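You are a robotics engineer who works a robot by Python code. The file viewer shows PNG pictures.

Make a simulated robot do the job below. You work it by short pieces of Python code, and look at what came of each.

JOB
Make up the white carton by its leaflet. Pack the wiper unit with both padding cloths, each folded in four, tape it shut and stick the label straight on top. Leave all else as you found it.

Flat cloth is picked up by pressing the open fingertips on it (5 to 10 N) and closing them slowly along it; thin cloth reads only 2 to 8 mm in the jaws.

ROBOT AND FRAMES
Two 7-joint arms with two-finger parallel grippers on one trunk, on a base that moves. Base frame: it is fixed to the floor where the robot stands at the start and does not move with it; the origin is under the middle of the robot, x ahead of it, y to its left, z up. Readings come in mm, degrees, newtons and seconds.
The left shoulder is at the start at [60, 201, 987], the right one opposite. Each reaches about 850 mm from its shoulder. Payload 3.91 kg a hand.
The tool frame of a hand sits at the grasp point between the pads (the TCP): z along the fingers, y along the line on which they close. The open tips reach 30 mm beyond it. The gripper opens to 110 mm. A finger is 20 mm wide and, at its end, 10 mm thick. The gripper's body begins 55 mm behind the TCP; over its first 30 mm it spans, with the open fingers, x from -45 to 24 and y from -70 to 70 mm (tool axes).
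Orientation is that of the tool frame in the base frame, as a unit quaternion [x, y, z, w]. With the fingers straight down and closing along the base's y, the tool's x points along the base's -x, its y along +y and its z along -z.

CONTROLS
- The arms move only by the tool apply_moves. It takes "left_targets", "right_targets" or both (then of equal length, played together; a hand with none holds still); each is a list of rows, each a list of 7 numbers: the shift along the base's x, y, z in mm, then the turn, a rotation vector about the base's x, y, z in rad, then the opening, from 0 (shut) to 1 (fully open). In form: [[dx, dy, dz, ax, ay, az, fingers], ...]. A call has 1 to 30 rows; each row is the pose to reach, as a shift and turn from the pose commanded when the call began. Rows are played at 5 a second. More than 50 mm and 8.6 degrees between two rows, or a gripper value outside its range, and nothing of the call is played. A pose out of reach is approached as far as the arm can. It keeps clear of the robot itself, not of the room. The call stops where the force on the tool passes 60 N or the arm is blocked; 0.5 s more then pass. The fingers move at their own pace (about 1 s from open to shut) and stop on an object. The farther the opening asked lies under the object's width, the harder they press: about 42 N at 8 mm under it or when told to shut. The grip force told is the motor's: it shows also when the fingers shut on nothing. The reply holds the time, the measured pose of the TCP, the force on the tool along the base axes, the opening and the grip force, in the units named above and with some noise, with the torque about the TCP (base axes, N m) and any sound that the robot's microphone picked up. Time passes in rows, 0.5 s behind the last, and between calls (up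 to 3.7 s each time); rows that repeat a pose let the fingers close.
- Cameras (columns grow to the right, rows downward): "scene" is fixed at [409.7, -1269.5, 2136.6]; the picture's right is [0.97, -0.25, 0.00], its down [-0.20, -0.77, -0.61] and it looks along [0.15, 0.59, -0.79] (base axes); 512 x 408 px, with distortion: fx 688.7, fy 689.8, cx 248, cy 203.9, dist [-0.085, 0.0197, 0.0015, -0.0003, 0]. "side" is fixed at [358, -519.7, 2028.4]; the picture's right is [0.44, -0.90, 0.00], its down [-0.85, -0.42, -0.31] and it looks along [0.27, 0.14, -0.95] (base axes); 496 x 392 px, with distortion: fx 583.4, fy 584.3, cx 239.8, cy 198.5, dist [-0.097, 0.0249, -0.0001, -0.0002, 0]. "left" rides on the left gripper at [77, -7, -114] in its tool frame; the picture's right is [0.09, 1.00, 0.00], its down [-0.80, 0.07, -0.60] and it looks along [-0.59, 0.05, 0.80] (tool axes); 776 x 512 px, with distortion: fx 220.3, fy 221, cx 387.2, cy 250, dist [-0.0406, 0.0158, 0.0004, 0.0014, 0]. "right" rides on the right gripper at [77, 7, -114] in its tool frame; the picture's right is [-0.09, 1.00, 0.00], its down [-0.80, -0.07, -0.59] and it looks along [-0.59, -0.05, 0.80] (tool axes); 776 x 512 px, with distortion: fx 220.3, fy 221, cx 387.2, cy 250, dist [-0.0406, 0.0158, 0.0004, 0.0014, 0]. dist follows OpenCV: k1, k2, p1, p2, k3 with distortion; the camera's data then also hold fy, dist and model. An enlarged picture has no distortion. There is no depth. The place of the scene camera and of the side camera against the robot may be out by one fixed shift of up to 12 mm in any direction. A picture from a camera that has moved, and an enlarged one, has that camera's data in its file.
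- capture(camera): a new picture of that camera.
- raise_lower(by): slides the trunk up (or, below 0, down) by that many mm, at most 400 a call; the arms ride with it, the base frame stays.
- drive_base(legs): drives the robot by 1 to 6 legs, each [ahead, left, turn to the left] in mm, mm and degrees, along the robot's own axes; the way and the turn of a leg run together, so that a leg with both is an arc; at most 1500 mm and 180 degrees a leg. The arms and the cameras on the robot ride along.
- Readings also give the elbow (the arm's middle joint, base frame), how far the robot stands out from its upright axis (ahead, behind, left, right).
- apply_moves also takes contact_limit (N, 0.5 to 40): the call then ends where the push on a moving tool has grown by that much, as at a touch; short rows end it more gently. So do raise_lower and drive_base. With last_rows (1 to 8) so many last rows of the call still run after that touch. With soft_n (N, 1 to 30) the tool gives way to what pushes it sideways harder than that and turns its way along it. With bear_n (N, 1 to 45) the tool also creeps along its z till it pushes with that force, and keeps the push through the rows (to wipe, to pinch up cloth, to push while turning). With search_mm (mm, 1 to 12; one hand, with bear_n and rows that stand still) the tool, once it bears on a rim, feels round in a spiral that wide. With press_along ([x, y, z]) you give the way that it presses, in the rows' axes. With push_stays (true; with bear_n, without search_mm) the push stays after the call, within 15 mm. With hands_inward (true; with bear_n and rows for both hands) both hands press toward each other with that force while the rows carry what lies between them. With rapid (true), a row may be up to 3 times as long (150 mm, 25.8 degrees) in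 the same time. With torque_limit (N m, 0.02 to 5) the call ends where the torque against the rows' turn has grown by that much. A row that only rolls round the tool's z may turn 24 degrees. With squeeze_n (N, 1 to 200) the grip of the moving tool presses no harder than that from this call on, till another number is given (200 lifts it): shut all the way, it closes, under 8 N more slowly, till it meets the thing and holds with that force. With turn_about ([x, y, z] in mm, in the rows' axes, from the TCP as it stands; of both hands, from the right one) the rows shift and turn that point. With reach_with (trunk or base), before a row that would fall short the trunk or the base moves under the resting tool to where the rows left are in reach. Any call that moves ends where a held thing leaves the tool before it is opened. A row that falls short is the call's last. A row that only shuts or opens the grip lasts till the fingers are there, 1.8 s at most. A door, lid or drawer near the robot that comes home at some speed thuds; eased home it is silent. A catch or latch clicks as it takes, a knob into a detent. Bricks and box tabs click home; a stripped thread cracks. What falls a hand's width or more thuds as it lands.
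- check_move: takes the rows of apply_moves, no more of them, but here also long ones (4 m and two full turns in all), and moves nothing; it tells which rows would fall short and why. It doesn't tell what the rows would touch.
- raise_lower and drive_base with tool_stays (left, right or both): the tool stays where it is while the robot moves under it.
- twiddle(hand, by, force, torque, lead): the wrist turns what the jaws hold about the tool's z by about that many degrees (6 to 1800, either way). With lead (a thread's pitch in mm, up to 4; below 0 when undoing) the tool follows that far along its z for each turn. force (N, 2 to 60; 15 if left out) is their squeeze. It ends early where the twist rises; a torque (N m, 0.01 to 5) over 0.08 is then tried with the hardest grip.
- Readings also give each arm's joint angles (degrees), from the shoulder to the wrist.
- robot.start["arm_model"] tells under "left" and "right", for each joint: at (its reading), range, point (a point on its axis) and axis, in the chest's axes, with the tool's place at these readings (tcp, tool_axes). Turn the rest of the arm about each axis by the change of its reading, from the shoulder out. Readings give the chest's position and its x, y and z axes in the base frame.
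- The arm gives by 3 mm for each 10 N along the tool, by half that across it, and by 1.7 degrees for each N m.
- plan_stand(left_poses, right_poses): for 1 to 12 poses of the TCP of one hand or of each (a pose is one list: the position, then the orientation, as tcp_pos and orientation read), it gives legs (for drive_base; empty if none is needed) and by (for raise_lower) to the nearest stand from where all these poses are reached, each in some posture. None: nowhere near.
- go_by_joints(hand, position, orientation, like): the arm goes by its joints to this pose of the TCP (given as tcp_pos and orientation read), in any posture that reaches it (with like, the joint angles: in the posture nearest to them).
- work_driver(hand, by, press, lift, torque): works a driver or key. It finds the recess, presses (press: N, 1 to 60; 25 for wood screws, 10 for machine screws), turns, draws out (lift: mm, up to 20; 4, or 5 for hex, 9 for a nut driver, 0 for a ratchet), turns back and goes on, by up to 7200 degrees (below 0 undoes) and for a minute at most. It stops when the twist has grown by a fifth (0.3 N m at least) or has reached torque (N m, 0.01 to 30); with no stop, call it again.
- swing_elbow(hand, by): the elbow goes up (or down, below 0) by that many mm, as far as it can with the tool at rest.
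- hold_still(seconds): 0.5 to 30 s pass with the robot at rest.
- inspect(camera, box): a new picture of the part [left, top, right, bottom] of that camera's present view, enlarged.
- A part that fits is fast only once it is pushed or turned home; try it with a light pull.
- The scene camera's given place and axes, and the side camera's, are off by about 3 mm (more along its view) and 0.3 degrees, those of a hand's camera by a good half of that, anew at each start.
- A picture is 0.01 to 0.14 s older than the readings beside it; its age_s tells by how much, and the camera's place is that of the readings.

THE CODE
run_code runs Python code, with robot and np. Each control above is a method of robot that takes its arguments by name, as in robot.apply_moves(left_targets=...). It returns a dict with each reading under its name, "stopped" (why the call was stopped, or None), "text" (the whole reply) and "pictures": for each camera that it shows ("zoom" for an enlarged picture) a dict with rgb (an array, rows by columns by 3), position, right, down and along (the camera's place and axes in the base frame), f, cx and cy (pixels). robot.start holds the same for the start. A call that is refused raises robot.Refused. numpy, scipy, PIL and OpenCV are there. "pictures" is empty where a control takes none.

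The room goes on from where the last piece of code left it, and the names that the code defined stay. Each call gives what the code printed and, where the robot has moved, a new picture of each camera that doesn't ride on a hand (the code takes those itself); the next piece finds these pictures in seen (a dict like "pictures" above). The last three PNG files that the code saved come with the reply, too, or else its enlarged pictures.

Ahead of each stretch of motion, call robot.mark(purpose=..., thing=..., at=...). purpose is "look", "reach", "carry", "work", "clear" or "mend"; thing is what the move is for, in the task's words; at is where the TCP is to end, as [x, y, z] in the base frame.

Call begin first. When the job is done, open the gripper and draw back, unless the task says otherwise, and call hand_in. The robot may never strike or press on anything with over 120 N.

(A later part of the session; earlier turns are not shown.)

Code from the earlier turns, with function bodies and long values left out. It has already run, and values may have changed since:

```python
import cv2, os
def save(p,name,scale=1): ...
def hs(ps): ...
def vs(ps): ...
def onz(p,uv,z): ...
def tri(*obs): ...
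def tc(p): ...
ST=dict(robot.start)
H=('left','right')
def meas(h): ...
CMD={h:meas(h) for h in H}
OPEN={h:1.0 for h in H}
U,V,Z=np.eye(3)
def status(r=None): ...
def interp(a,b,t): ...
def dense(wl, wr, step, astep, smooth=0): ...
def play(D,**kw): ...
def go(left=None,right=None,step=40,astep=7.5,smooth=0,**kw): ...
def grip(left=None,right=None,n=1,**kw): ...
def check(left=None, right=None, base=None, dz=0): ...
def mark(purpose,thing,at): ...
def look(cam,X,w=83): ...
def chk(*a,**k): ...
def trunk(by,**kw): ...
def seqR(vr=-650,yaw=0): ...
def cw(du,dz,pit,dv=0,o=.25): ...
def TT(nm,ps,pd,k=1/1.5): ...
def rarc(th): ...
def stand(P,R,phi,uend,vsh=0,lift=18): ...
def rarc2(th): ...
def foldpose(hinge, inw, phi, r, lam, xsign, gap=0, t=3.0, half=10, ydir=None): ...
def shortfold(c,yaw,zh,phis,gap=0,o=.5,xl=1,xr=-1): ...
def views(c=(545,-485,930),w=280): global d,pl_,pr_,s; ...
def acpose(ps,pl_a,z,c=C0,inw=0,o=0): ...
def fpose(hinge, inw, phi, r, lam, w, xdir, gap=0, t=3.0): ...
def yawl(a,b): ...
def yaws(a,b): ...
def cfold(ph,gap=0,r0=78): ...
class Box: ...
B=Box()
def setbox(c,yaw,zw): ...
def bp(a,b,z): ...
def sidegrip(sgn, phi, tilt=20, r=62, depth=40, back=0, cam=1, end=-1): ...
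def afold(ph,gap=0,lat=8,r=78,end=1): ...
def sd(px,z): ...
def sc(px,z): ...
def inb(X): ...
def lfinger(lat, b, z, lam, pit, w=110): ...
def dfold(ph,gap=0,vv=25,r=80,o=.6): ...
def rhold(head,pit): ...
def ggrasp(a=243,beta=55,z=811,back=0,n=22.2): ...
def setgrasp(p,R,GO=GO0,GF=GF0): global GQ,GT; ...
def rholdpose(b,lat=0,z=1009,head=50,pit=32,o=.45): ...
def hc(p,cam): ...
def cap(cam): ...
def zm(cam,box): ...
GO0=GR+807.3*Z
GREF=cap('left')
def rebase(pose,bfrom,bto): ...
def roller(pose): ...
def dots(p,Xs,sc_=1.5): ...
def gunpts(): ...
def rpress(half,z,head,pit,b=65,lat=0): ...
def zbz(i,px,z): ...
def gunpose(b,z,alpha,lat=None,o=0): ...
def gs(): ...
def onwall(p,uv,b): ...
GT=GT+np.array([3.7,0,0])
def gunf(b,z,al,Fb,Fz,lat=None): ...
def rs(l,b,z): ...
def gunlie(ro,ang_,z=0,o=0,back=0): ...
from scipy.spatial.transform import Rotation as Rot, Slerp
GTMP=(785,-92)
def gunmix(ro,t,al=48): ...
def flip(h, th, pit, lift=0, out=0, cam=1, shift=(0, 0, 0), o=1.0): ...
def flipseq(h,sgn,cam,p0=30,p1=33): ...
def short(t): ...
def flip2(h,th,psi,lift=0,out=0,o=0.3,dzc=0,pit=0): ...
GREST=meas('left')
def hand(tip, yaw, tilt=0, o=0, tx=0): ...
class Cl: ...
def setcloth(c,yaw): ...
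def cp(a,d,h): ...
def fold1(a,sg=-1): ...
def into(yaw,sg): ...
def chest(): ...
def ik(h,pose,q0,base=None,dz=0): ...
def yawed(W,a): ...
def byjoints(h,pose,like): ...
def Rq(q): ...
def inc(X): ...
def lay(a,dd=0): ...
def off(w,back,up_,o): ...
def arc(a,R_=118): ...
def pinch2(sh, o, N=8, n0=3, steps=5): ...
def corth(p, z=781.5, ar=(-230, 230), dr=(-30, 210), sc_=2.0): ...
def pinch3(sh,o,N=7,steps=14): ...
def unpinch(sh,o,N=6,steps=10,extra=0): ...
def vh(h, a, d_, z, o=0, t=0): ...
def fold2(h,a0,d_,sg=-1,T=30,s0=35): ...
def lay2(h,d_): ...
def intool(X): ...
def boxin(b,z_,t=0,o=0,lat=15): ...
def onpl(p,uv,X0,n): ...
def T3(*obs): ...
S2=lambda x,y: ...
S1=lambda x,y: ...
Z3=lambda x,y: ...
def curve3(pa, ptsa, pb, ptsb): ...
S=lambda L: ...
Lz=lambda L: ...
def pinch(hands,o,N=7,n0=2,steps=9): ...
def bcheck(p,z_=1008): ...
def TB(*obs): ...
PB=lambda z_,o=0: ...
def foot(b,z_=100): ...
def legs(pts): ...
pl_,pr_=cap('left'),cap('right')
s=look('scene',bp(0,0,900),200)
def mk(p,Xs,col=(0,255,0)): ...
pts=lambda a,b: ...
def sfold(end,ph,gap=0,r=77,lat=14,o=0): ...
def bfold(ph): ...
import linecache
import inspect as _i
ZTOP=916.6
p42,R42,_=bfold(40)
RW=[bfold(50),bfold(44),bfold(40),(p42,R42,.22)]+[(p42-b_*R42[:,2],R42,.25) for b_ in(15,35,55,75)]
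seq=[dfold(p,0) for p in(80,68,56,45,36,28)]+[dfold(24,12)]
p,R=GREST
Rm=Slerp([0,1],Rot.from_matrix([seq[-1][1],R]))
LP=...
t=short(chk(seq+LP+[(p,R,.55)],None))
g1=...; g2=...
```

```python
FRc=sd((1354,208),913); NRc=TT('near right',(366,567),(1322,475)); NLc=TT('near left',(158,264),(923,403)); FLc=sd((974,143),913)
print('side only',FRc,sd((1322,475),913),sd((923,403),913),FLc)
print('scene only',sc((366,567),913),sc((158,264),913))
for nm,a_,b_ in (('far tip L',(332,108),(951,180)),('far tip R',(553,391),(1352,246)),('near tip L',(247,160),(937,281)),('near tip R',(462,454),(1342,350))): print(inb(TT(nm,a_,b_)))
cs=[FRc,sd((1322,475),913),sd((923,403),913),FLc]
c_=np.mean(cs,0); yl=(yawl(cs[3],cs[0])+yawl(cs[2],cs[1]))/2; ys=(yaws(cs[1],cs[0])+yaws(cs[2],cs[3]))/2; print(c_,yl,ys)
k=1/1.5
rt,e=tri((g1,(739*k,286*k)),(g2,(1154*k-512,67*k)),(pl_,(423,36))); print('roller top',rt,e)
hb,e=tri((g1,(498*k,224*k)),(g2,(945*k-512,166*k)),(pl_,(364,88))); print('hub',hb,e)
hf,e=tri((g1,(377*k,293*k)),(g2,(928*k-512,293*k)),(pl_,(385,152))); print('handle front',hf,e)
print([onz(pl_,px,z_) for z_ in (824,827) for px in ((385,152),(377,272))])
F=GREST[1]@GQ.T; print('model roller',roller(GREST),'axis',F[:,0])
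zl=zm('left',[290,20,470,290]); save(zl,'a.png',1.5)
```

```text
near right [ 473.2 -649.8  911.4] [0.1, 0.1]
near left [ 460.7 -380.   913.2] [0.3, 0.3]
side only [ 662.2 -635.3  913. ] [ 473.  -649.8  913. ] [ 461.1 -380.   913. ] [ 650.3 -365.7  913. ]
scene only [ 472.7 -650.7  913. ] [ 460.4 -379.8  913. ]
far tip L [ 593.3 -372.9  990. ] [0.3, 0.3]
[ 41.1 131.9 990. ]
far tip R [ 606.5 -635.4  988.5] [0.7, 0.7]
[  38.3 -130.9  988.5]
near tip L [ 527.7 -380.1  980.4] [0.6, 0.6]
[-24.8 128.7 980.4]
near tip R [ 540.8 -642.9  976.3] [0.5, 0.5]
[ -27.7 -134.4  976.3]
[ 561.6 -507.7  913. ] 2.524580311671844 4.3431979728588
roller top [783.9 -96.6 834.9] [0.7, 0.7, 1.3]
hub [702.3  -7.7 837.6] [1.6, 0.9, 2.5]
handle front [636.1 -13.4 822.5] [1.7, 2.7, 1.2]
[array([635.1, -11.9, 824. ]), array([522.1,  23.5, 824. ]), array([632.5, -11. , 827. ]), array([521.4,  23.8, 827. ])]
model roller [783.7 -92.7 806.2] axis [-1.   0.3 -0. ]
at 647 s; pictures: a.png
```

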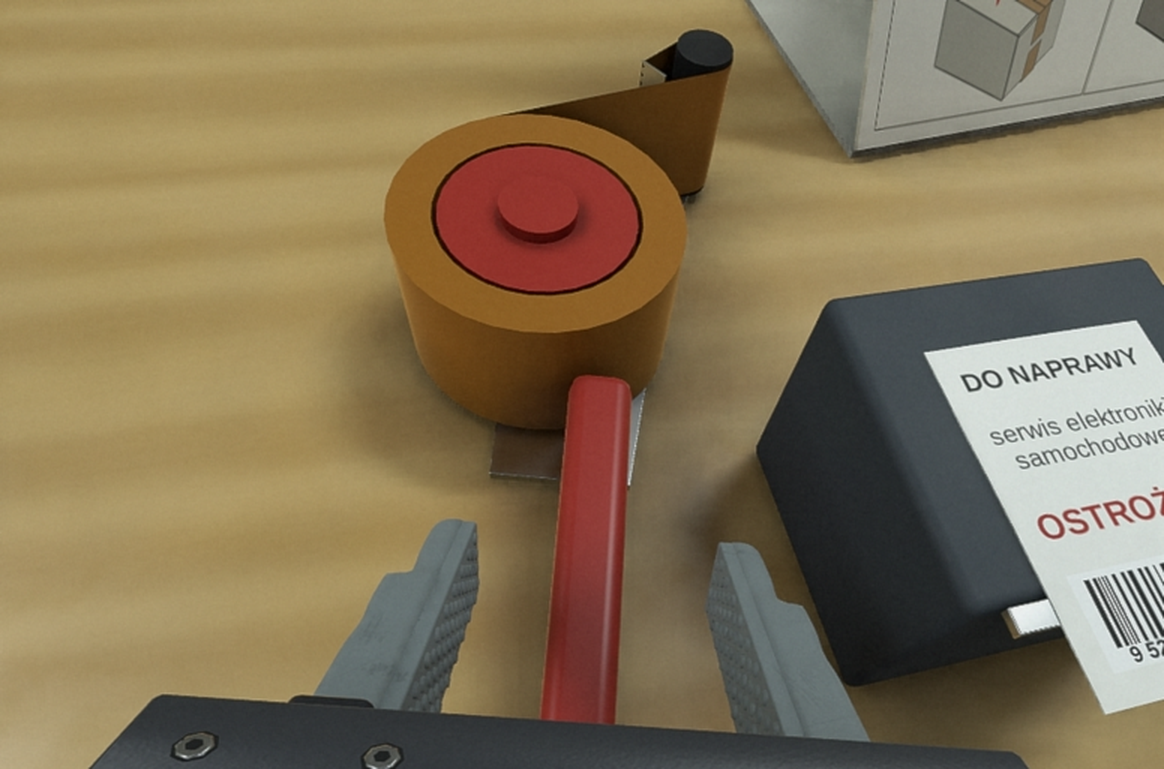

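```python
setbox(c_,yl,913.5); SK=ys-yl; print(SK)
F=GREST[1]@GQ.T; print('yaw of rest pose',np.degrees(np.arctan2(F[1,0],F[0,0])),F[2])
gR_=gunlie(GTMP,162.6)[1]; gp_=np.array([559.7,11.7,810.5])
def closeseq():
    P0=rpress(49,1008,15,76,lat=6); pR,RR=CMD['right']
    wa=[(np.array([575,-650,1070.]),interp((pR,RR,0),P0,.5)[1],.6),(P0[0]+[0,-50,30],interp((pR,RR,0),P0,.92)[1],P0[2]),P0,rpress(48,986,15,76,lat=6)]
    wb=[rpress(95-75*np.sin(np.radians(f))-(0 if f<70 else 2),B.zl+75*np.cos(np.radians(f))+3.3,np.interp(f,[42,90],[15,30]),np.interp(f,[42,90],[76,62]),lat=np.interp(f,[38,70],[5,0])) for f in(38,44,51,58,66,74,82,88)]
    wc=[rpress(18,ZTOP+.5,40,47),rpress(17,ZTOP-.5,50,32)]
    return wa,wb,wc
wa,wb,wc=closeseq()
LC=[gunlie(GTMP,162.6,12),gunmix((780,-98,870),1,80),gunmix((700,-150,945),.7,80),gunmix((590,-205,962),.2,80),gunpose(290,958,80)]
T_=ZTOP
LA=[gunpose(200,T_+53,84,lat=55),gunpose(0,T_+53,84,lat=66),gunpose(-140,T_+43,82,lat=45),gunpose(-182,T_-4,88,lat=10),gunpose(-166,T_-56,96),gunpose(-143,T_-56,98.5),gunpose(-143,T_-6,97),gunpose(-128,T_+10,92),gunpose(-76,T_+8,87)]
for dz in (0,-50,-92):
    L_=[(gp_,gR_,0)]+LC+[LC[-1]]*4+LA
    R_=[(*CMD['right'],.25)]*2+wa+[wb[0],wb[-1]]+wc+[wc[-1]]*len(LA)
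    print(dz,chk(L_,R_,dz=dz)[:400])
```

```text
1.8186176611869556
yaw of rest pose 162.129928728001 [-0.  0.  1.]
0 left hand would fall short: row 14, 15, 16, 17, 18, 19 (row 14: the arm would meet the other arm; short by 52.0 mm and 4.0 degrees; another posture of the arm reaches the last pose; with reach_with the robot looks for a place from which the rows are in reach)
-50 every row is in reach
-92 every row is in reach
at 647 s; pictures: scene, side
```

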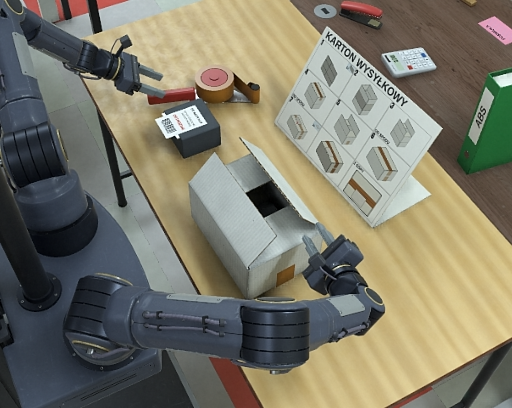

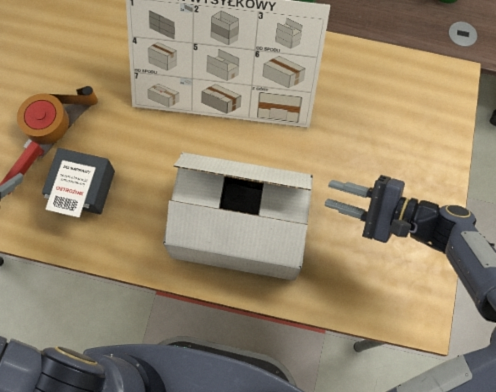

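```python
mark('reach','tape gun',gp_)
go([(gp_,gR_,.55)],None,step=22)
grip(left=0,n=2,squeeze_n=200); status()
c0=cap('left'); GREST2=meas('left')
mark('carry','tape gun',gunpose(290,958,80)[0])
go([(gp_+[0,0,12],gR_,0),(gp_+[-4,-5,55],gR_,0)],None,step=15,smooth=1); status()
c1=cap('left')
def crop(im,b,k=4): return cv2.resize(im[b[1]:b[3],b[0]:b[2]],None,fx=k,fy=k,interpolation=cv2.INTER_CUBIC)
bx=(300,0,460,200)
save(hs([crop(GREF['rgb'],bx),crop(c1['rgb'],bx)]),'a.png')
rc=roller(meas('left')); print(rc)
za=look('scene',rc+[-40,40,20],70); zb=look('side',rc+[-40,40,20],80)
save(hs([dots(za,gunpts()),dots(zb,gunpts())]),'b.png')
```

```text
>> None | left joints allow a turn about the tool's z of: [300.0, -140.0]
>> None | left joints allow a turn about the tool's z of: [300.0, -140.0]
left: p[559.5  10.3 811.3] z[0.78, -0.25, -0.57] x[0.55, -0.17, 0.82] w 21.9 g 42.0 F[ 0.7 -0.1  0.5] M[-0.02, 0.24, -0.06] q[78, 58, 28, 84, 53, 30, 43] err [-0.2 -1.4  0.8] 0.2
right: p[ 605.  -695.1  989.8] z[0.17, 0.95, -0.26] x[-0.62, 0.31, 0.72] w 27.6 g 0.0 F[ 1.1 -0.1  0.4] M[-0.04, 0.06, 0.18] q[39, 49, 24, 92, 43, 61, 6] err [-0.2  0.2  0.6] 0.4
base [  94.1 -524.1   -0.2] chest z 1108.2 t 649.5
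>> None | left joints allow a turn about the tool's z of: [300.0, -130.0]
left: p[555.7   5.6 866.2] z[0.78, -0.24, -0.58] x[0.56, -0.17, 0.81] w 21.9 g 42.1 F[ 0.2  0.4 -3.8] M[0.09, 0.69, -0.04] q[78, 49, 28, 90, 54, 31, 46] err [-0.  -1.1  0.7] 0.5
right: p[ 605.1 -694.9  989.8] z[0.17, 0.95, -0.26] x[-0.62, 0.31, 0.72] w 27.6 g 0.1 F[ 1.1 -0.1  0.6] M[-0.05, 0.05, 0.18] q[39, 49, 24, 92, 43, 61, 6] err [-0.1  0.4  0.6] 0.4
base [  94.1 -524.1   -0.2] chest z 1108.1 t 650.8
[780.9 -95.9 860.4]
at 651 s; pictures: scene, side, a.png, b.png
```

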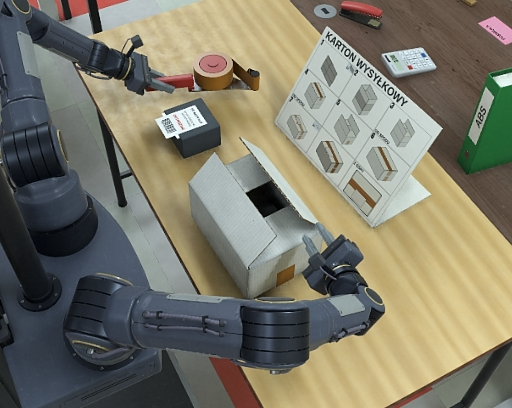

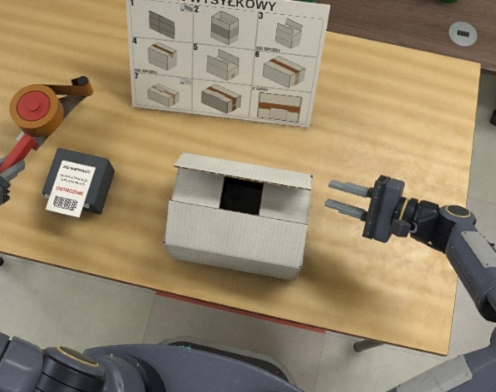

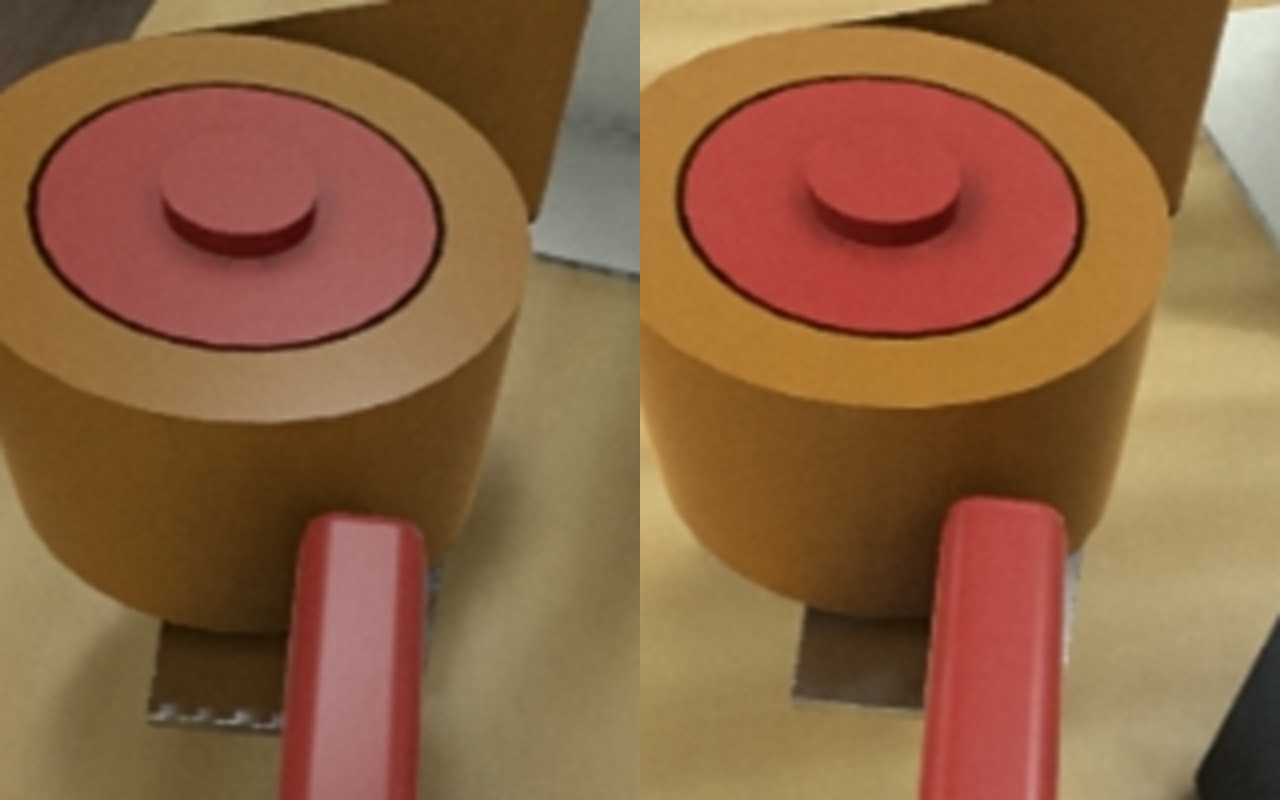

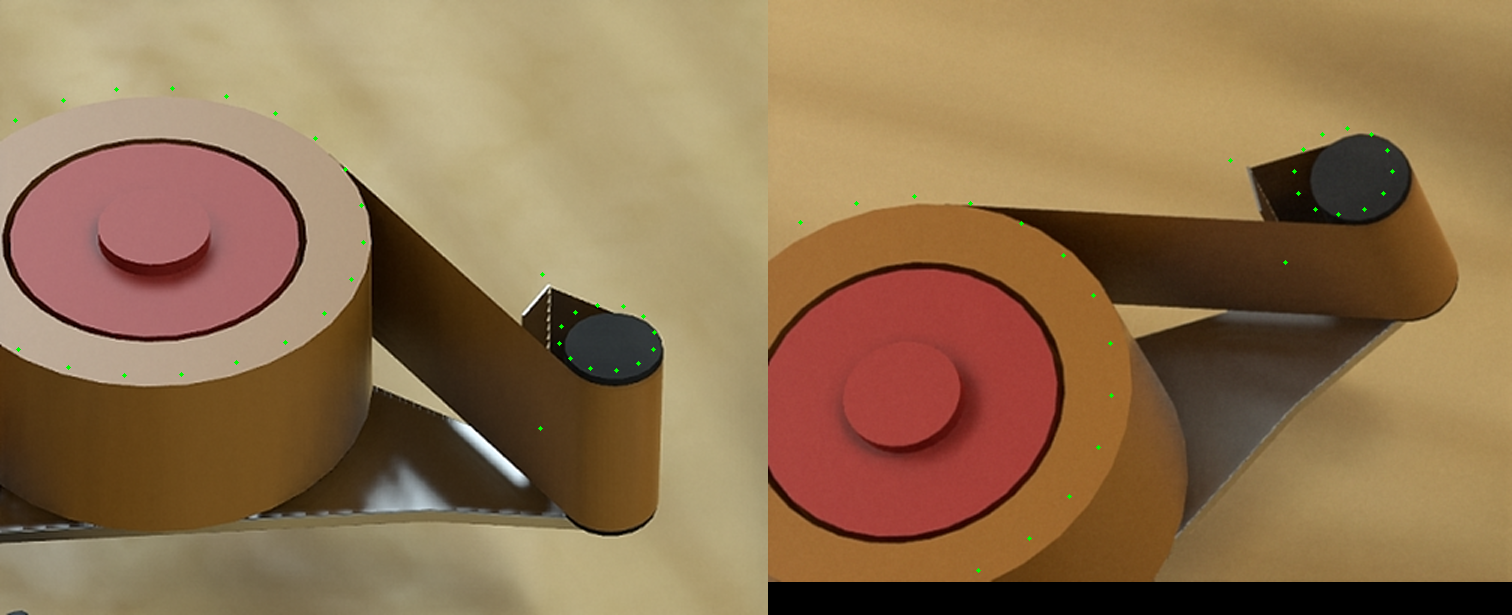

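```python
GT=np.array([245.7,33.4,3.7]); GY=-1.5
wa,wb,wc=closeseq()
def up(w,dz=92): return (w[0]+dz*Z,w[1],w[2])
pR,RR=CMD['right']; P0=wa[2]
Lw=[gunmix((745,-118,925),.85,80),gunmix((640,-180,1000),.45,80),gunpose(290,1050,80)]
Rw=[(np.array([590,-670,1065.]),interp((pR,RR,0),P0,.3)[1],.5),(np.array([568,-560,1125.]),interp((pR,RR,0),P0,.75)[1],.8),up(P0)]
D=dense(Lw,Rw,36,7,smooth=3); print(len(D['left']),np.round([roller(x) for x in D['left']]).tolist())
t=chk(D['left'],D['right']); print(t[:300])
if t.startswith('every'):
    mark('reach','carton: long top flaps',P0[0])
    play(D); status()
    z0=ST['chest position'][2]
    trunk(-92)
    for h in H: CMD[h]=(CMD[h][0]-92*Z,CMD[h][1]) if np.linalg.norm(CMD[h][0]-meas(h)[0])>40 else CMD[h]
    status(); views((560,-450,970),240)
```

```text
26 [[776.0, -103.0, 873.0], [771.0, -107.0, 884.0], [765.0, -110.0, 895.0], [759.0, -113.0, 905.0], [753.0, -116.0, 915.0], [747.0, -121.0, 925.0], [737.0, -132.0, 935.0], [726.0, -146.0, 944.0], [714.0, -158.0, 953.0], [702.0, -168.0, 961.0], [690.0, -176.0, 969.0], [678.0, -181.0, 976.0], [667.0, -184.0, 983.0], [655.0, -184.0, 989.0], [644.0, -185.0, 994.0], [631.0, -189.0, 998.0], [618.0, -195.0, 999.0], [604.0, -203.0, 1000.0], [592.0, -208.0, 1001.0], [581.0, -213.0, 1004.0], [572.0, -215.0, 1007.0], [564.0, -217.0, 1013.0], [558.0, -218.0, 1019.0], [554.0, -218.0, 1028.0], [552.0, -218.0, 1038.0], [552.0, -218.0, 1050.0]]
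every row is in reach
>> None | left joints allow a turn about the tool's z of: [160.0, -220.0] / right joints allow a turn about the tool's z of: [250.0, -160.0]
left: p[ 547.7 -209.2 1298.9] z[0.58, -0.14, -0.8] x[-0.82, -0.12, -0.57] w 21.9 g 41.9 F[ 0.  0. -4.] M[0.19, 0.11, -0.02] q[55, -10, 43, 88, 5, 62, -12] err [-0.3 -1.   1.1] 0.2
right: p[ 562.7 -451.1 1131.2] z[0.05, 0.24, -0.97] x[-0.21, -0.95, -0.24] w 101.7 g 0.0 F[ 0.2 -0.1  0.5] M[0.02, 0.01, 0.02] q[-17, 41, 31, 78, -28, 70, -26] err [-0.5 -1.5 -0.3] 0.3
base [  94.1 -524.1   -0.2] chest z 1107.7 t 657.0
left: p[ 547.7 -209.5 1206.7] z[0.58, -0.14, -0.8] x[-0.82, -0.12, -0.57] w 21.9 g 42.2 F[ 0.1  0.2 -4. ] M[0.19, 0.11, -0.02] q[57, -11, 45, 88, 5, 63, -13] err [0. 0. 0.] 0.0
right: p[ 562.5 -451.2 1040.4] z[0.05, 0.24, -0.97] x[-0.21, -0.95, -0.25] w 101.7 g 0.1 F[ 0.4 -0.3  0.4] M[0.04, 0.05, 0.03] q[-17, 41, 32, 78, -28, 70, -25] err [0. 0. 0.] 0.0
base [  94.1 -524.1   -0.2] chest z 1015.4 t 658.7
at 659 s; pictures: scene, side, a.png, b.png
```

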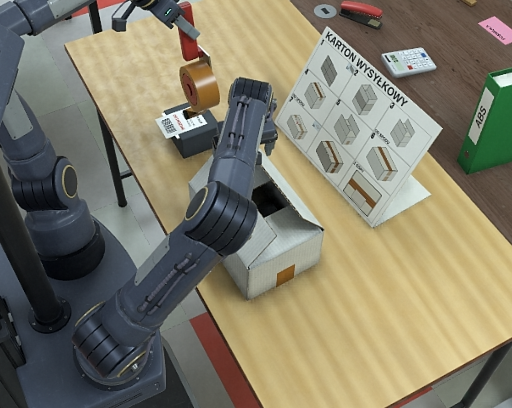

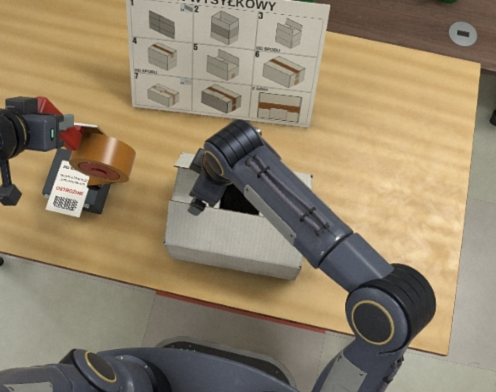

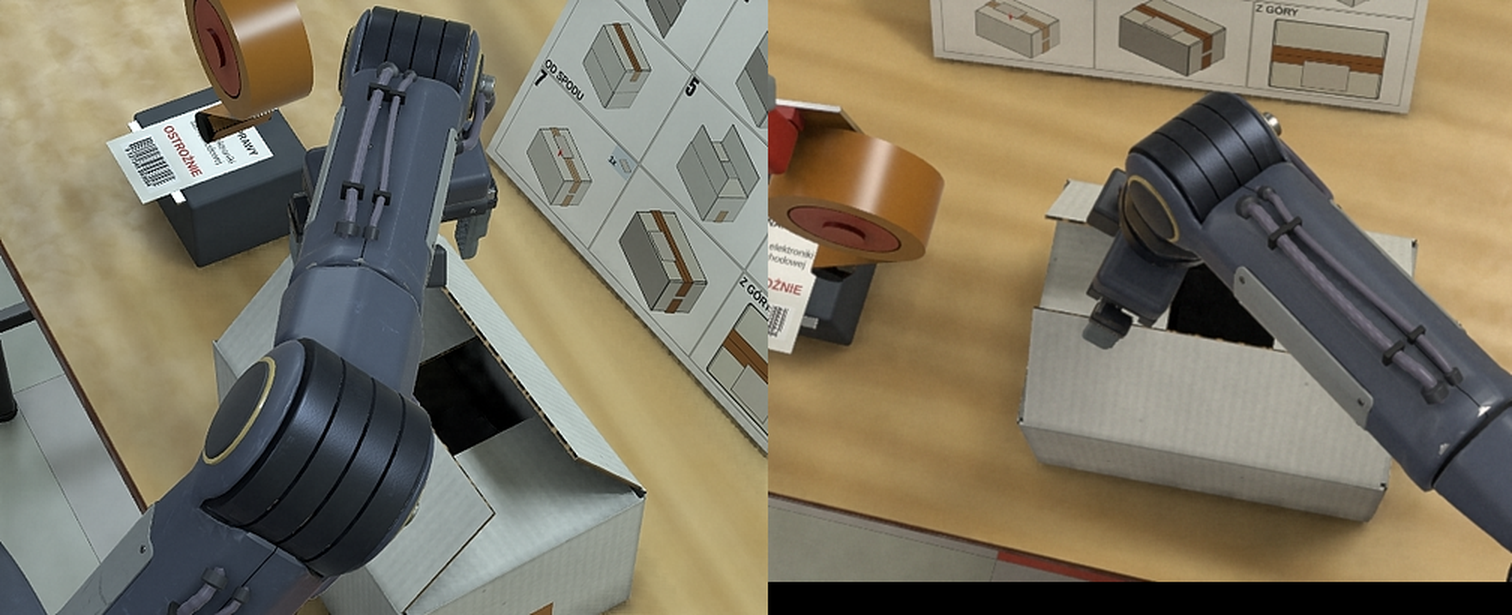

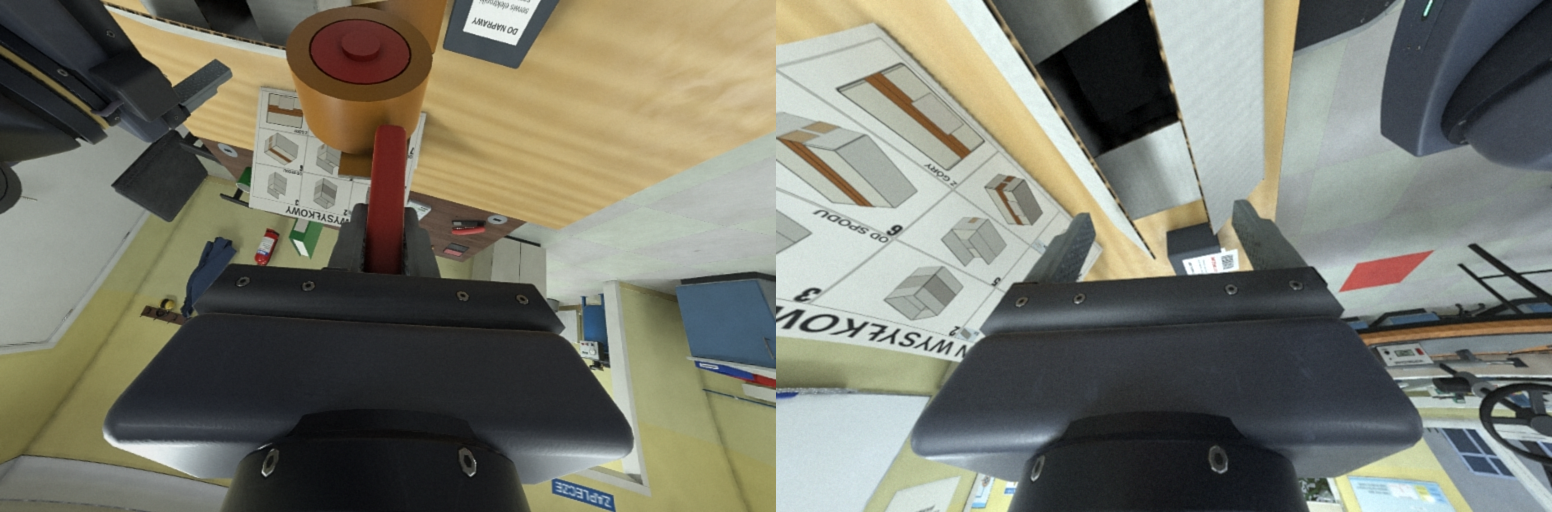

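```python
for nm,a_,b_ in (('near tip R',(494,512),None),): print(inb(sc(a_,977)))
print('far tip R',inb(sc((577,459),988)),'far tip L',inb(sd((1046,215),990)),'near tip L',inb(sd((1032,309),980)))
W=[wa[3]]+wb
t=chk(None,W+wc); print(t[:200])
mark('work','carton: close the long top flaps',wc[-1][0])
play({'right':W},contact_limit=16); status(); views((560,-490,940),220)
```

```text
[ -26.2 -132.4  977. ]
far tip R [  37.9 -130.1  988. ] far tip L [ 38.5 133.7 990. ] near tip L [-29.  130.1 980. ]
every row is in reach
>> None | right joints allow a turn about the tool's z of: [250.0, -190.0]
left: p[ 547.7 -209.6 1206.1] z[0.58, -0.14, -0.8] x[-0.82, -0.12, -0.57] w 21.9 g 42.1 F[ 0.3  0.1 -3.6] M[0.19, 0.16, -0.02] q[57, -10, 45, 88, 5, 62, -12] err [-0.  -0.1 -0.6] 0.0
right: p[ 552.4 -455.1  953.1] z[0.21, 0.41, -0.89] x[-0.4, -0.79, -0.46] w 41.4 g 0.1 F[ 0.5 -1.   9.2] M[-0.0, 0.08, 0.06] q[-13, 38, 25, 101, -32, 34, -10] err [-0.1 -0.   2.4] 0.3
base [  94.1 -524.1   -0.2] chest z 1015.4 t 662.8
at 663 s; pictures: scene, side, a.png, b.png
```

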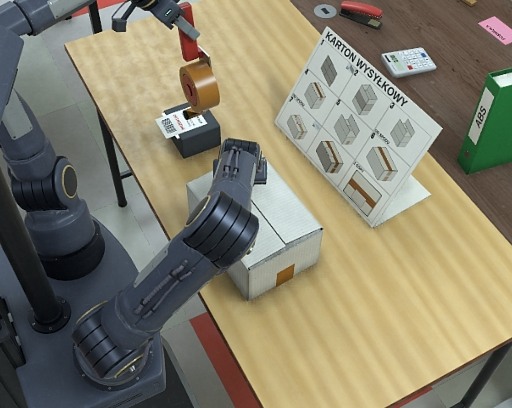

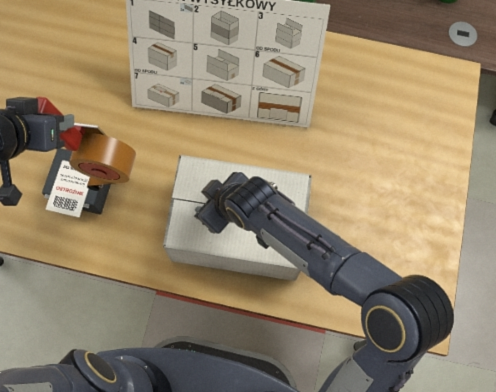

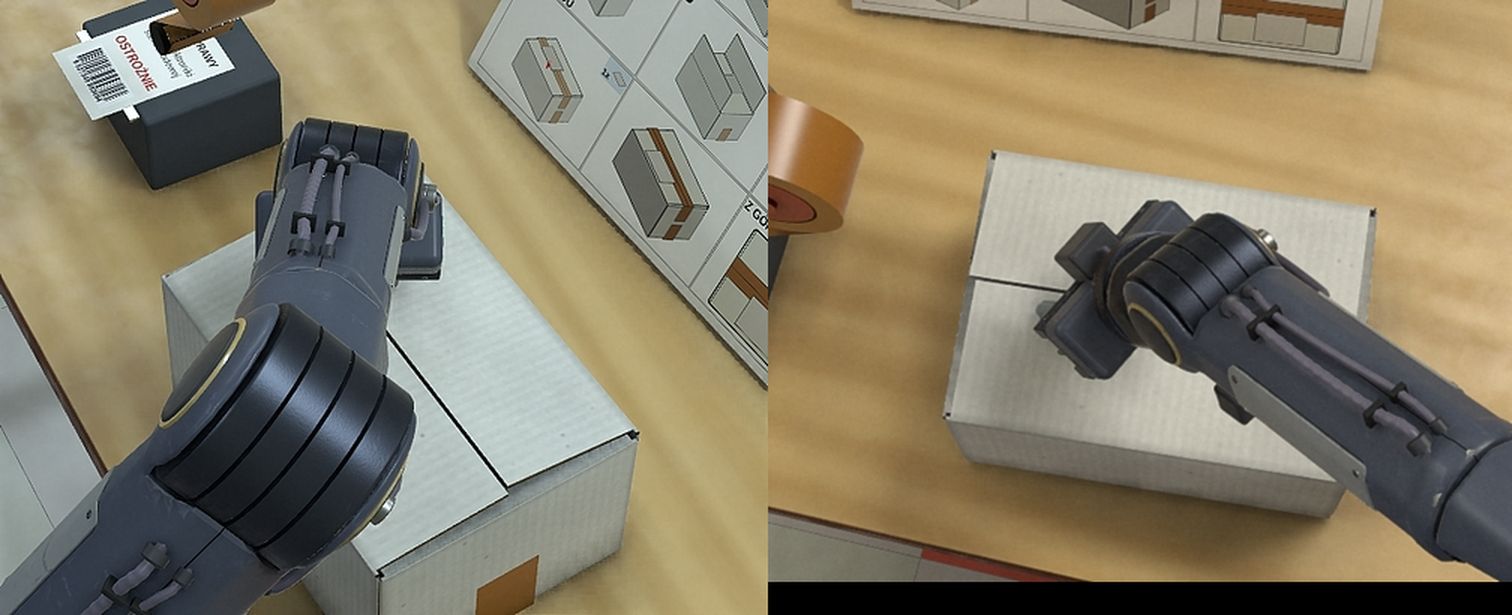

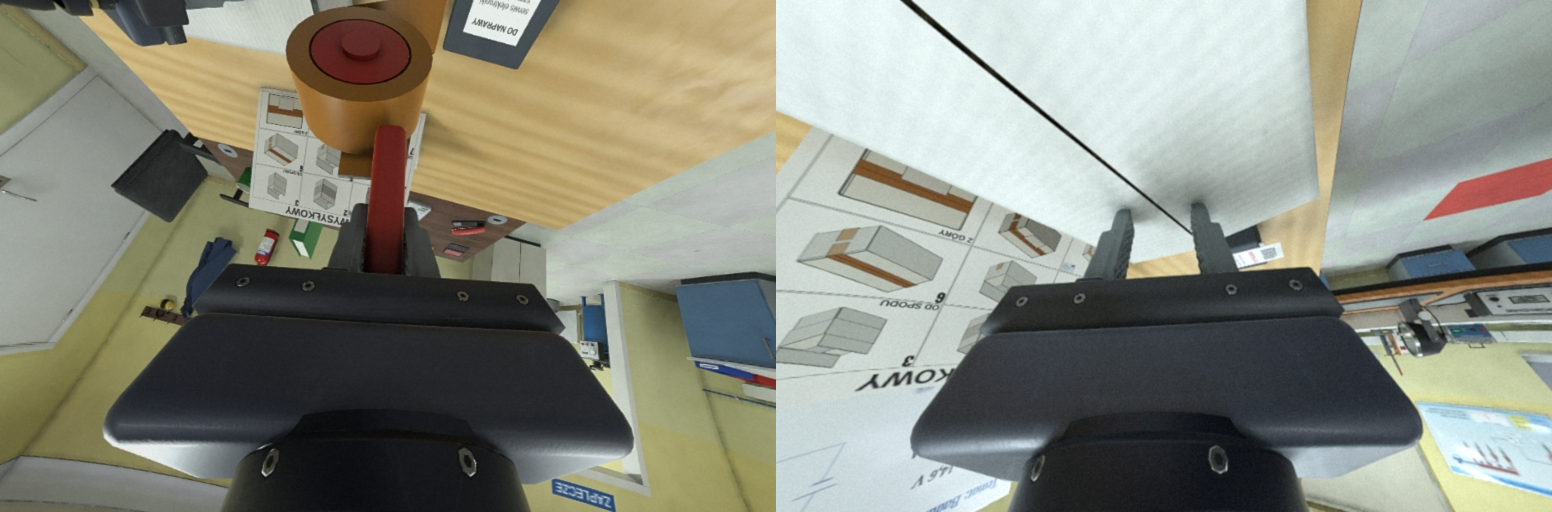

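```python
mark('work','carton: hold the long flaps shut',wc[-1][0])
go(None,wc,step=10,astep=5); status()
pR,RR=CMD['right']
r=play({'right':[(pR,RR,OPEN['right'])]*5},bear_n=22,press_along=[0,0,-1],push_stays=True); status()
pm,Rm=meas('right'); print('tip edge',inb(pm+30*Rm[:,2]+10*Rm[:,0]))
views((560,-507,915),200)
```

```text
>> None | right joints allow a turn about the tool's z of: [320.0, -210.0]
left: p[ 547.7 -209.3 1206.1] z[0.58, -0.14, -0.8] x[-0.82, -0.12, -0.57] w 21.9 g 42.0 F[ 0.3  0.3 -3.8] M[0.17, 0.15, -0.03] q[57, -10, 45, 88, 5, 62, -12] err [ 0.   0.2 -0.6] 0.0
right: p[ 540.5 -459.8  942.3] z[0.63, 0.57, -0.53] x[-0.39, -0.36, -0.85] w 52.9 g 0.3 F[ 1.5 -0.2  7.2] M[0.07, 0.07, 0.16] q[-52, 38, -25, 126, -20, -29, 9] err [0.4 0.1 1.8] 0.1
base [  94.1 -524.1   -0.2] chest z 1015.6 t 665.3
>> None | right joints allow a turn about the tool's z of: [320.0, -200.0]
left: p[ 546.9 -209.4 1206.2] z[0.58, -0.14, -0.8] x[-0.82, -0.12, -0.57] w 21.9 g 42.3 F[ 0.1  0.4 -3.8] M[0.16, 0.13, -0.04] q[57, -10, 45, 88, 5, 62, -12] err [-0.8  0.1 -0.5] 0.0
right: p[ 540.6 -458.9  938.3] z[0.63, 0.58, -0.51] x[-0.38, -0.35, -0.86] w 52.9 g 0.2 F[ 1.5 -0.2 21. ] M[0.27, -0.18, 0.16] q[-51, 39, -25, 126, -19, -32, 8] err [0. 0. 0.] 0.0
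base [  94.1 -524.1   -0.2] chest z 1015.7 t 666.6
tip edge [ -3.1  62.9 914.3]
at 667 s; pictures: scene, side, a.png, b.png
```

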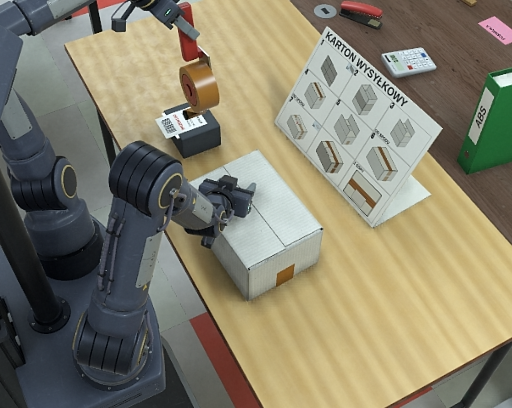

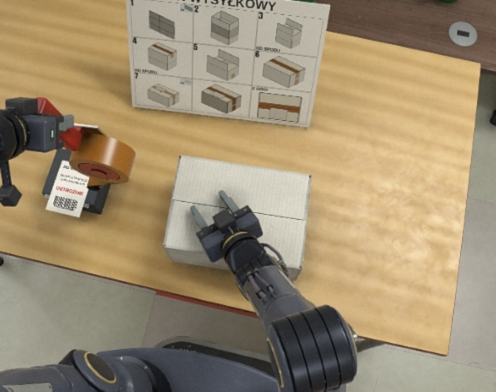

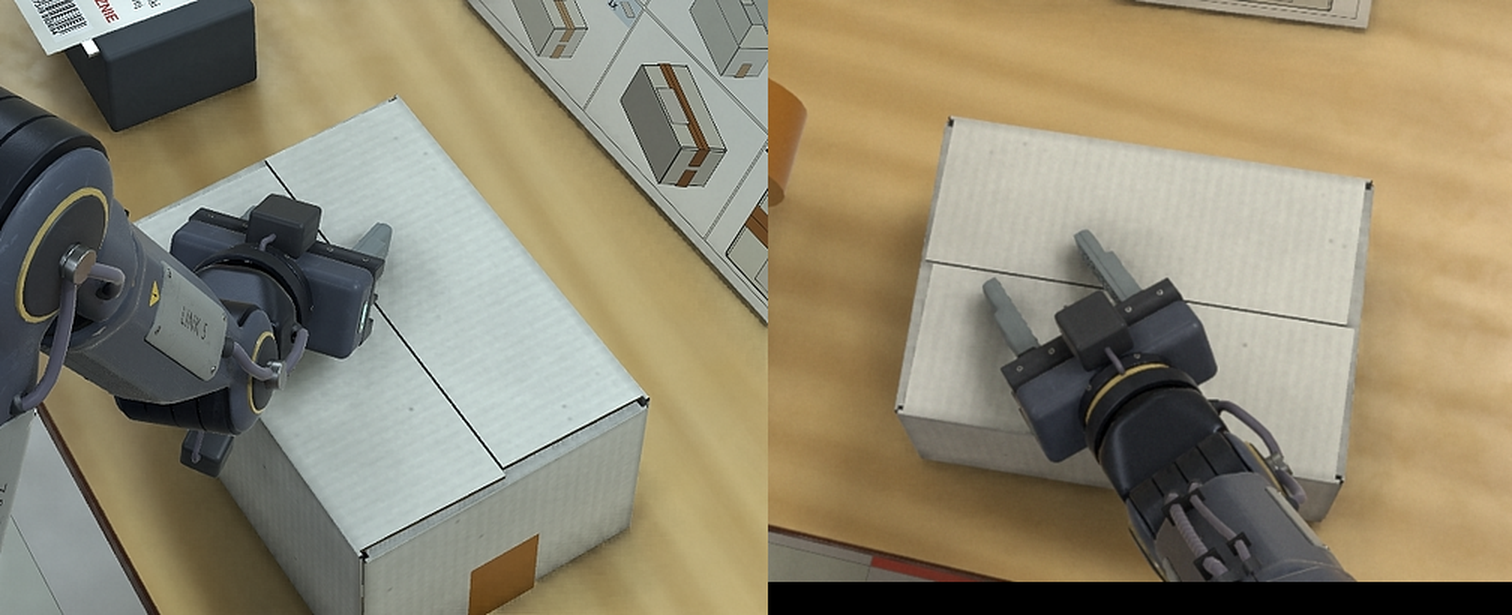

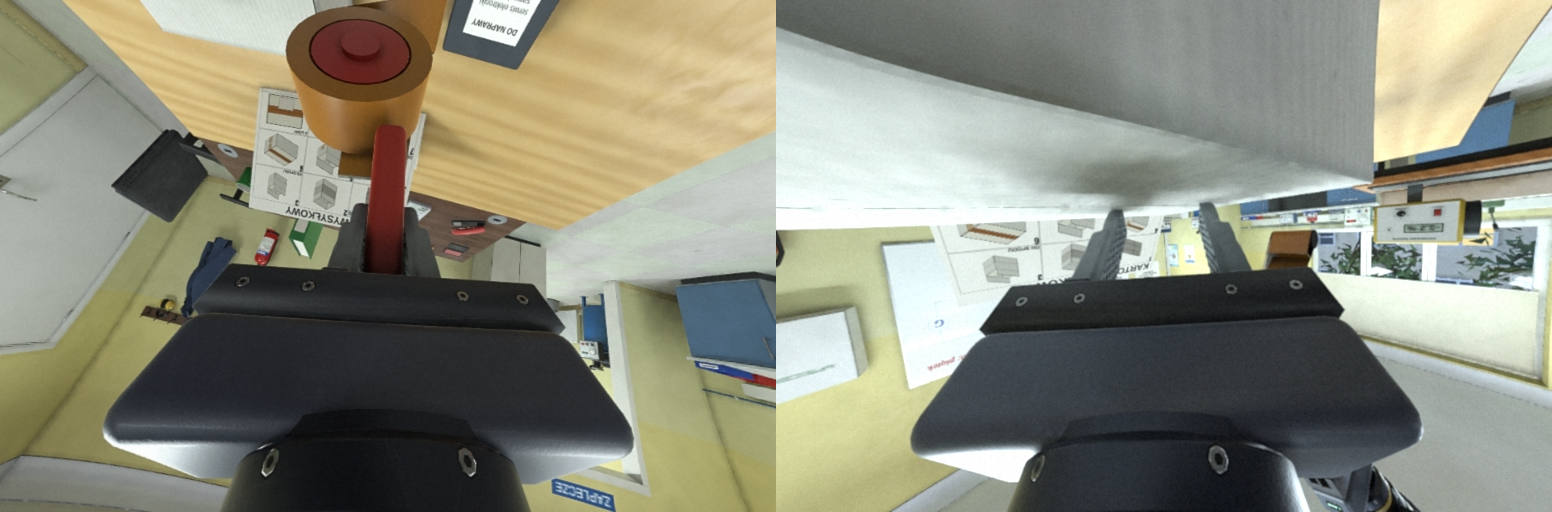

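```python
sL=TT('seam L',(265,161),(927,261)); sR=TT('seam R',(503,468),(1352,327))
FR=TT('FR',(645,401),(1370,185)); FL=TT('FL',(396,98),(951,121)); NR=TT('NR',(364,554),(1339,478)); NL=sd((900,409),912.5)
for nm,X in dict(sL=sL,sR=sR,FR=FR,FL=FL,NR=NR,NL=NL).items(): print(nm,inb(X))
print('seam yaw',yawl(sL,sR),yawl(sd((927,261),916),sd((1352,327),916)),yawl(sc((265,161),916),sc((503,468),916)))
za=[look('scene',X,40) for X in (bp(-95,-135,912),bp(0,-135,912),bp(95,-135,912))]
zb=[look('side',X,40) for X in (bp(0,135,912),bp(0,-135,912),bp(95,-135,912))]
save(vs([hs(za),hs([np.pad(z['rgb'],((0,0),(0,16),(0,0))) for z in zb])]),'a.png')
```

```text
seam L [ 549.7 -373.9  913.5] [0.3, 0.3]
seam R [ 565.4 -639.3  918.2] [0.2, 0.2]
FR [ 661.7 -633.1  911.4] [0.5, 0.5]
FL [ 644.7 -364.3  911.9] [0.8, 0.8]
NR [ 472.9 -649.9  912.3] [0.1, 0.1]
sL [ -6.1 134.2 913.5]
sR [  -2.1 -131.7  918.2]
FR [  94.4 -129.6  911.4]
FL [ 89.3 139.6 911.9]
NR [ -94.9 -138.2  912.3]
NL [-101.2  130.2  912.5]
seam yaw 3.385957441891039 3.7150296015425806 3.772447170527529
at 667 s; pictures: a.png
```

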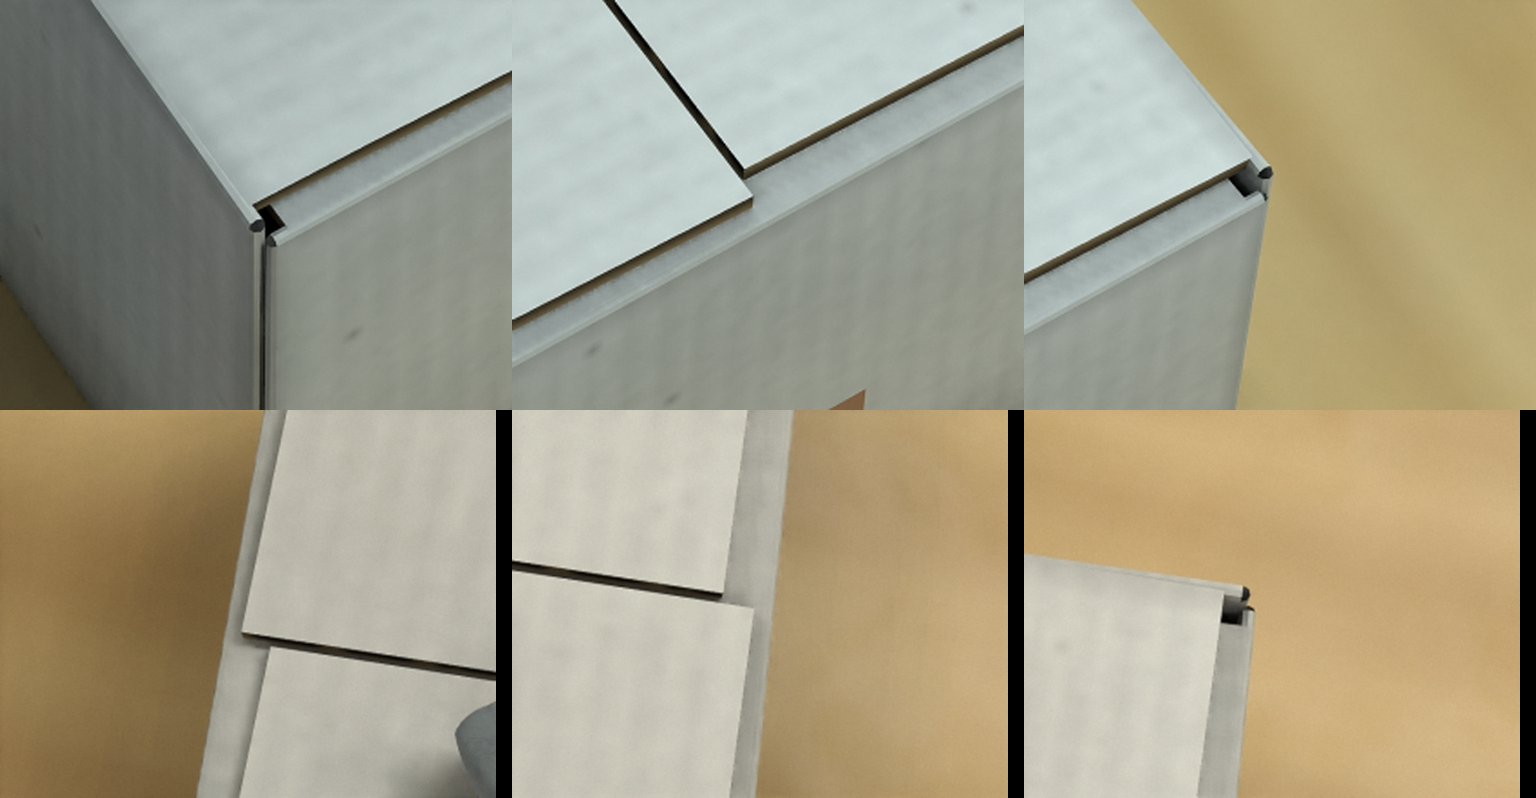

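```python
def zbz(i,px,z): return onz(zb[i],(px[0]-512*i,px[1]-410),z)
def zaz(i,px,z): return onz(za[i],(px[0]-512*i,px[1]),z)
# corner of the near flap at right end, in both cameras
X1,e=tri((za[1],(752-512,198)),(zb[1],(753-512,608-410))); print('near flap R corner',X1,e)
X2,e=tri((za[1],(745-512,170)),(zb[1],(723-512,593-410))); print('far flap R corner',X2,e)
X3=zbz(0,(243,632),914.5); X4=zbz(0,(269,647),914.5); print(X3,X4)
sR=(X1+X2)/2; sL=(X3+X4)/2
setbox((sR+sL)/2,yawl(sL,sR),913.5); print(B.c,B.yaw)
print('wall L',inb(zbz(0,(224,640),909.5)),inb(zbz(0,(262,415),909.5)),inb(zbz(0,(198,795),909.5)))
print('wall R',inb(zbz(1,(774,608),909.5)),inb(zbz(1,(793,415),909.5)),inb(zbz(1,(756,795),909.5)),inb(zbz(2,(1254,625),909.5)))
print('wall R scene',inb(zaz(1,(780,217),909)),inb(zaz(0,(290,240),909)),inb(zaz(2,(1255,202),909)))
print('bottom tab',[onwall(s,(px[0]/1.5,px[1]/1.5),-137) for px in ((470,573),(539,533))])
rc=roller(meas('left')); print(inb(rc))
z1=look('scene',rc+[0,-10,20],60); z2=look('side',rc+[0,-10,20],70); save(hs([dots(z1,gunpts()),dots(z2,gunpts())]),'a.png')
```

```text
near flap R corner [ 566.2 -641.1  912.6] [0.0, 0.0]
far flap R corner [ 567.6 -635.9  913.1] [0.2, 0.2]
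[ 550.  -373.   914.5] [ 548.4 -377.8  914.5]
[ 558. -507.    0.] 3.8453960433307706
wall L [  0.6 137.9 909.5] [ 40.4 139.3 909.5] [-26.4 136.9 909.5]
wall R [   0.6 -137.9  909.5] [  33.4 -137.   909.5] [ -30.6 -138.9  909.5] [  92.4 -135.5  909.5]
wall R scene [   2.5 -138.   909. ] [ -92.5 -140.7  909. ] [  93.6 -135.2  909. ]
bottom tab [array([ -22.5, -137. ,  832. ]), array([  25.1, -137. ,  835.8])]
[ 12.6 287.  958.5]
at 667 s; pictures: a.png
```

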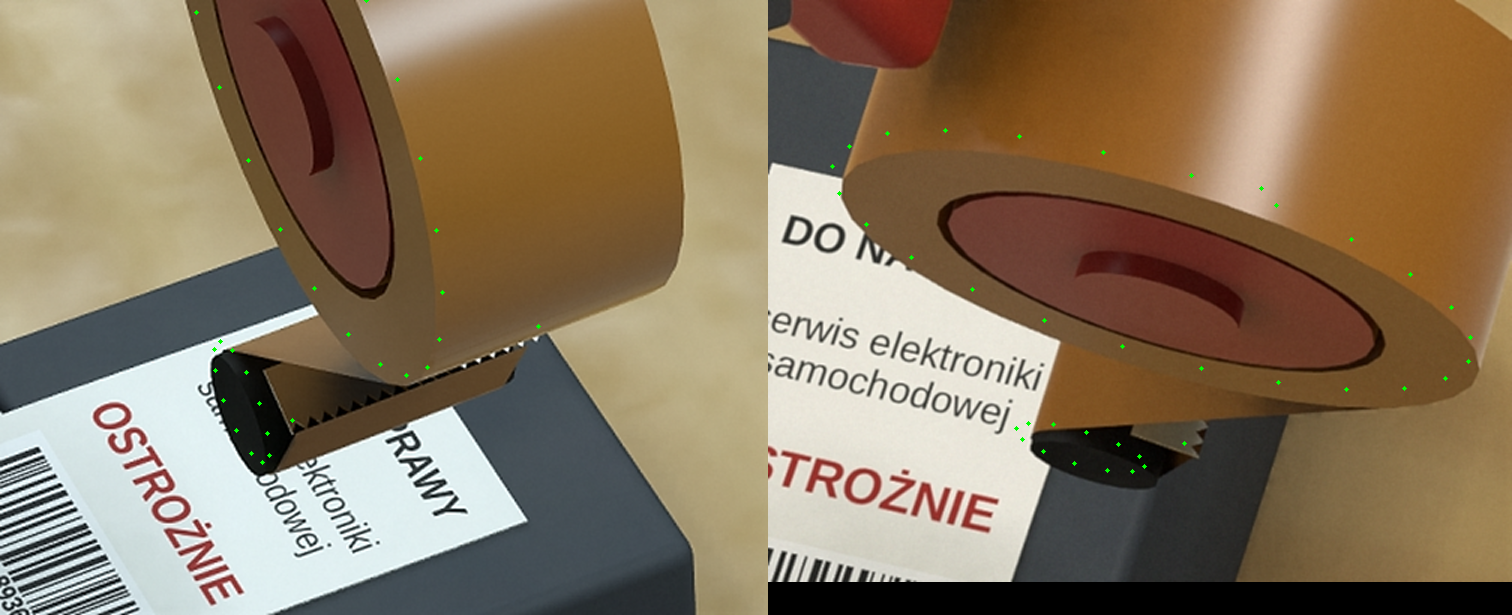

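```python
k=1/1.5
Xr,e=tri((z1,(241*k,414*k)),(z2,(1096*k-512,461*k)))
p,R=meas('left'); F=R@GQ.T; o_=roller((p,R)); print('roller face',F.T@(Xr-o_),e)
Xh,e=tri((z1,(303*k,100*k)),(z2,(1160*k-512,290*k))); print('roll centre',F.T@(Xh-o_),e)
Xb,e=tri((z1,(292*k,434*k)),(z2,(1199*k-512,457*k))); print('blade corner',F.T@(Xb-o_),e)
print('blade far corner',F.T@(onz(z1,(541*k,338*k),Xb[2])-o_))
print('rest z model',GO0)
```

```text
roller face [ 0.5  4.1 28. ] [0.1, 0.1]
roll centre [102.3  61.7  26.2] [1.0, 1.0]
blade corner [11.1 29.5 27.5] [0.2, 0.2]
blade far corner [ 11.1  29.1 -24.4]
rest z model [ 943.8 -134.3  807.3]
at 667 s; pictures: none, as the robot has not moved
```

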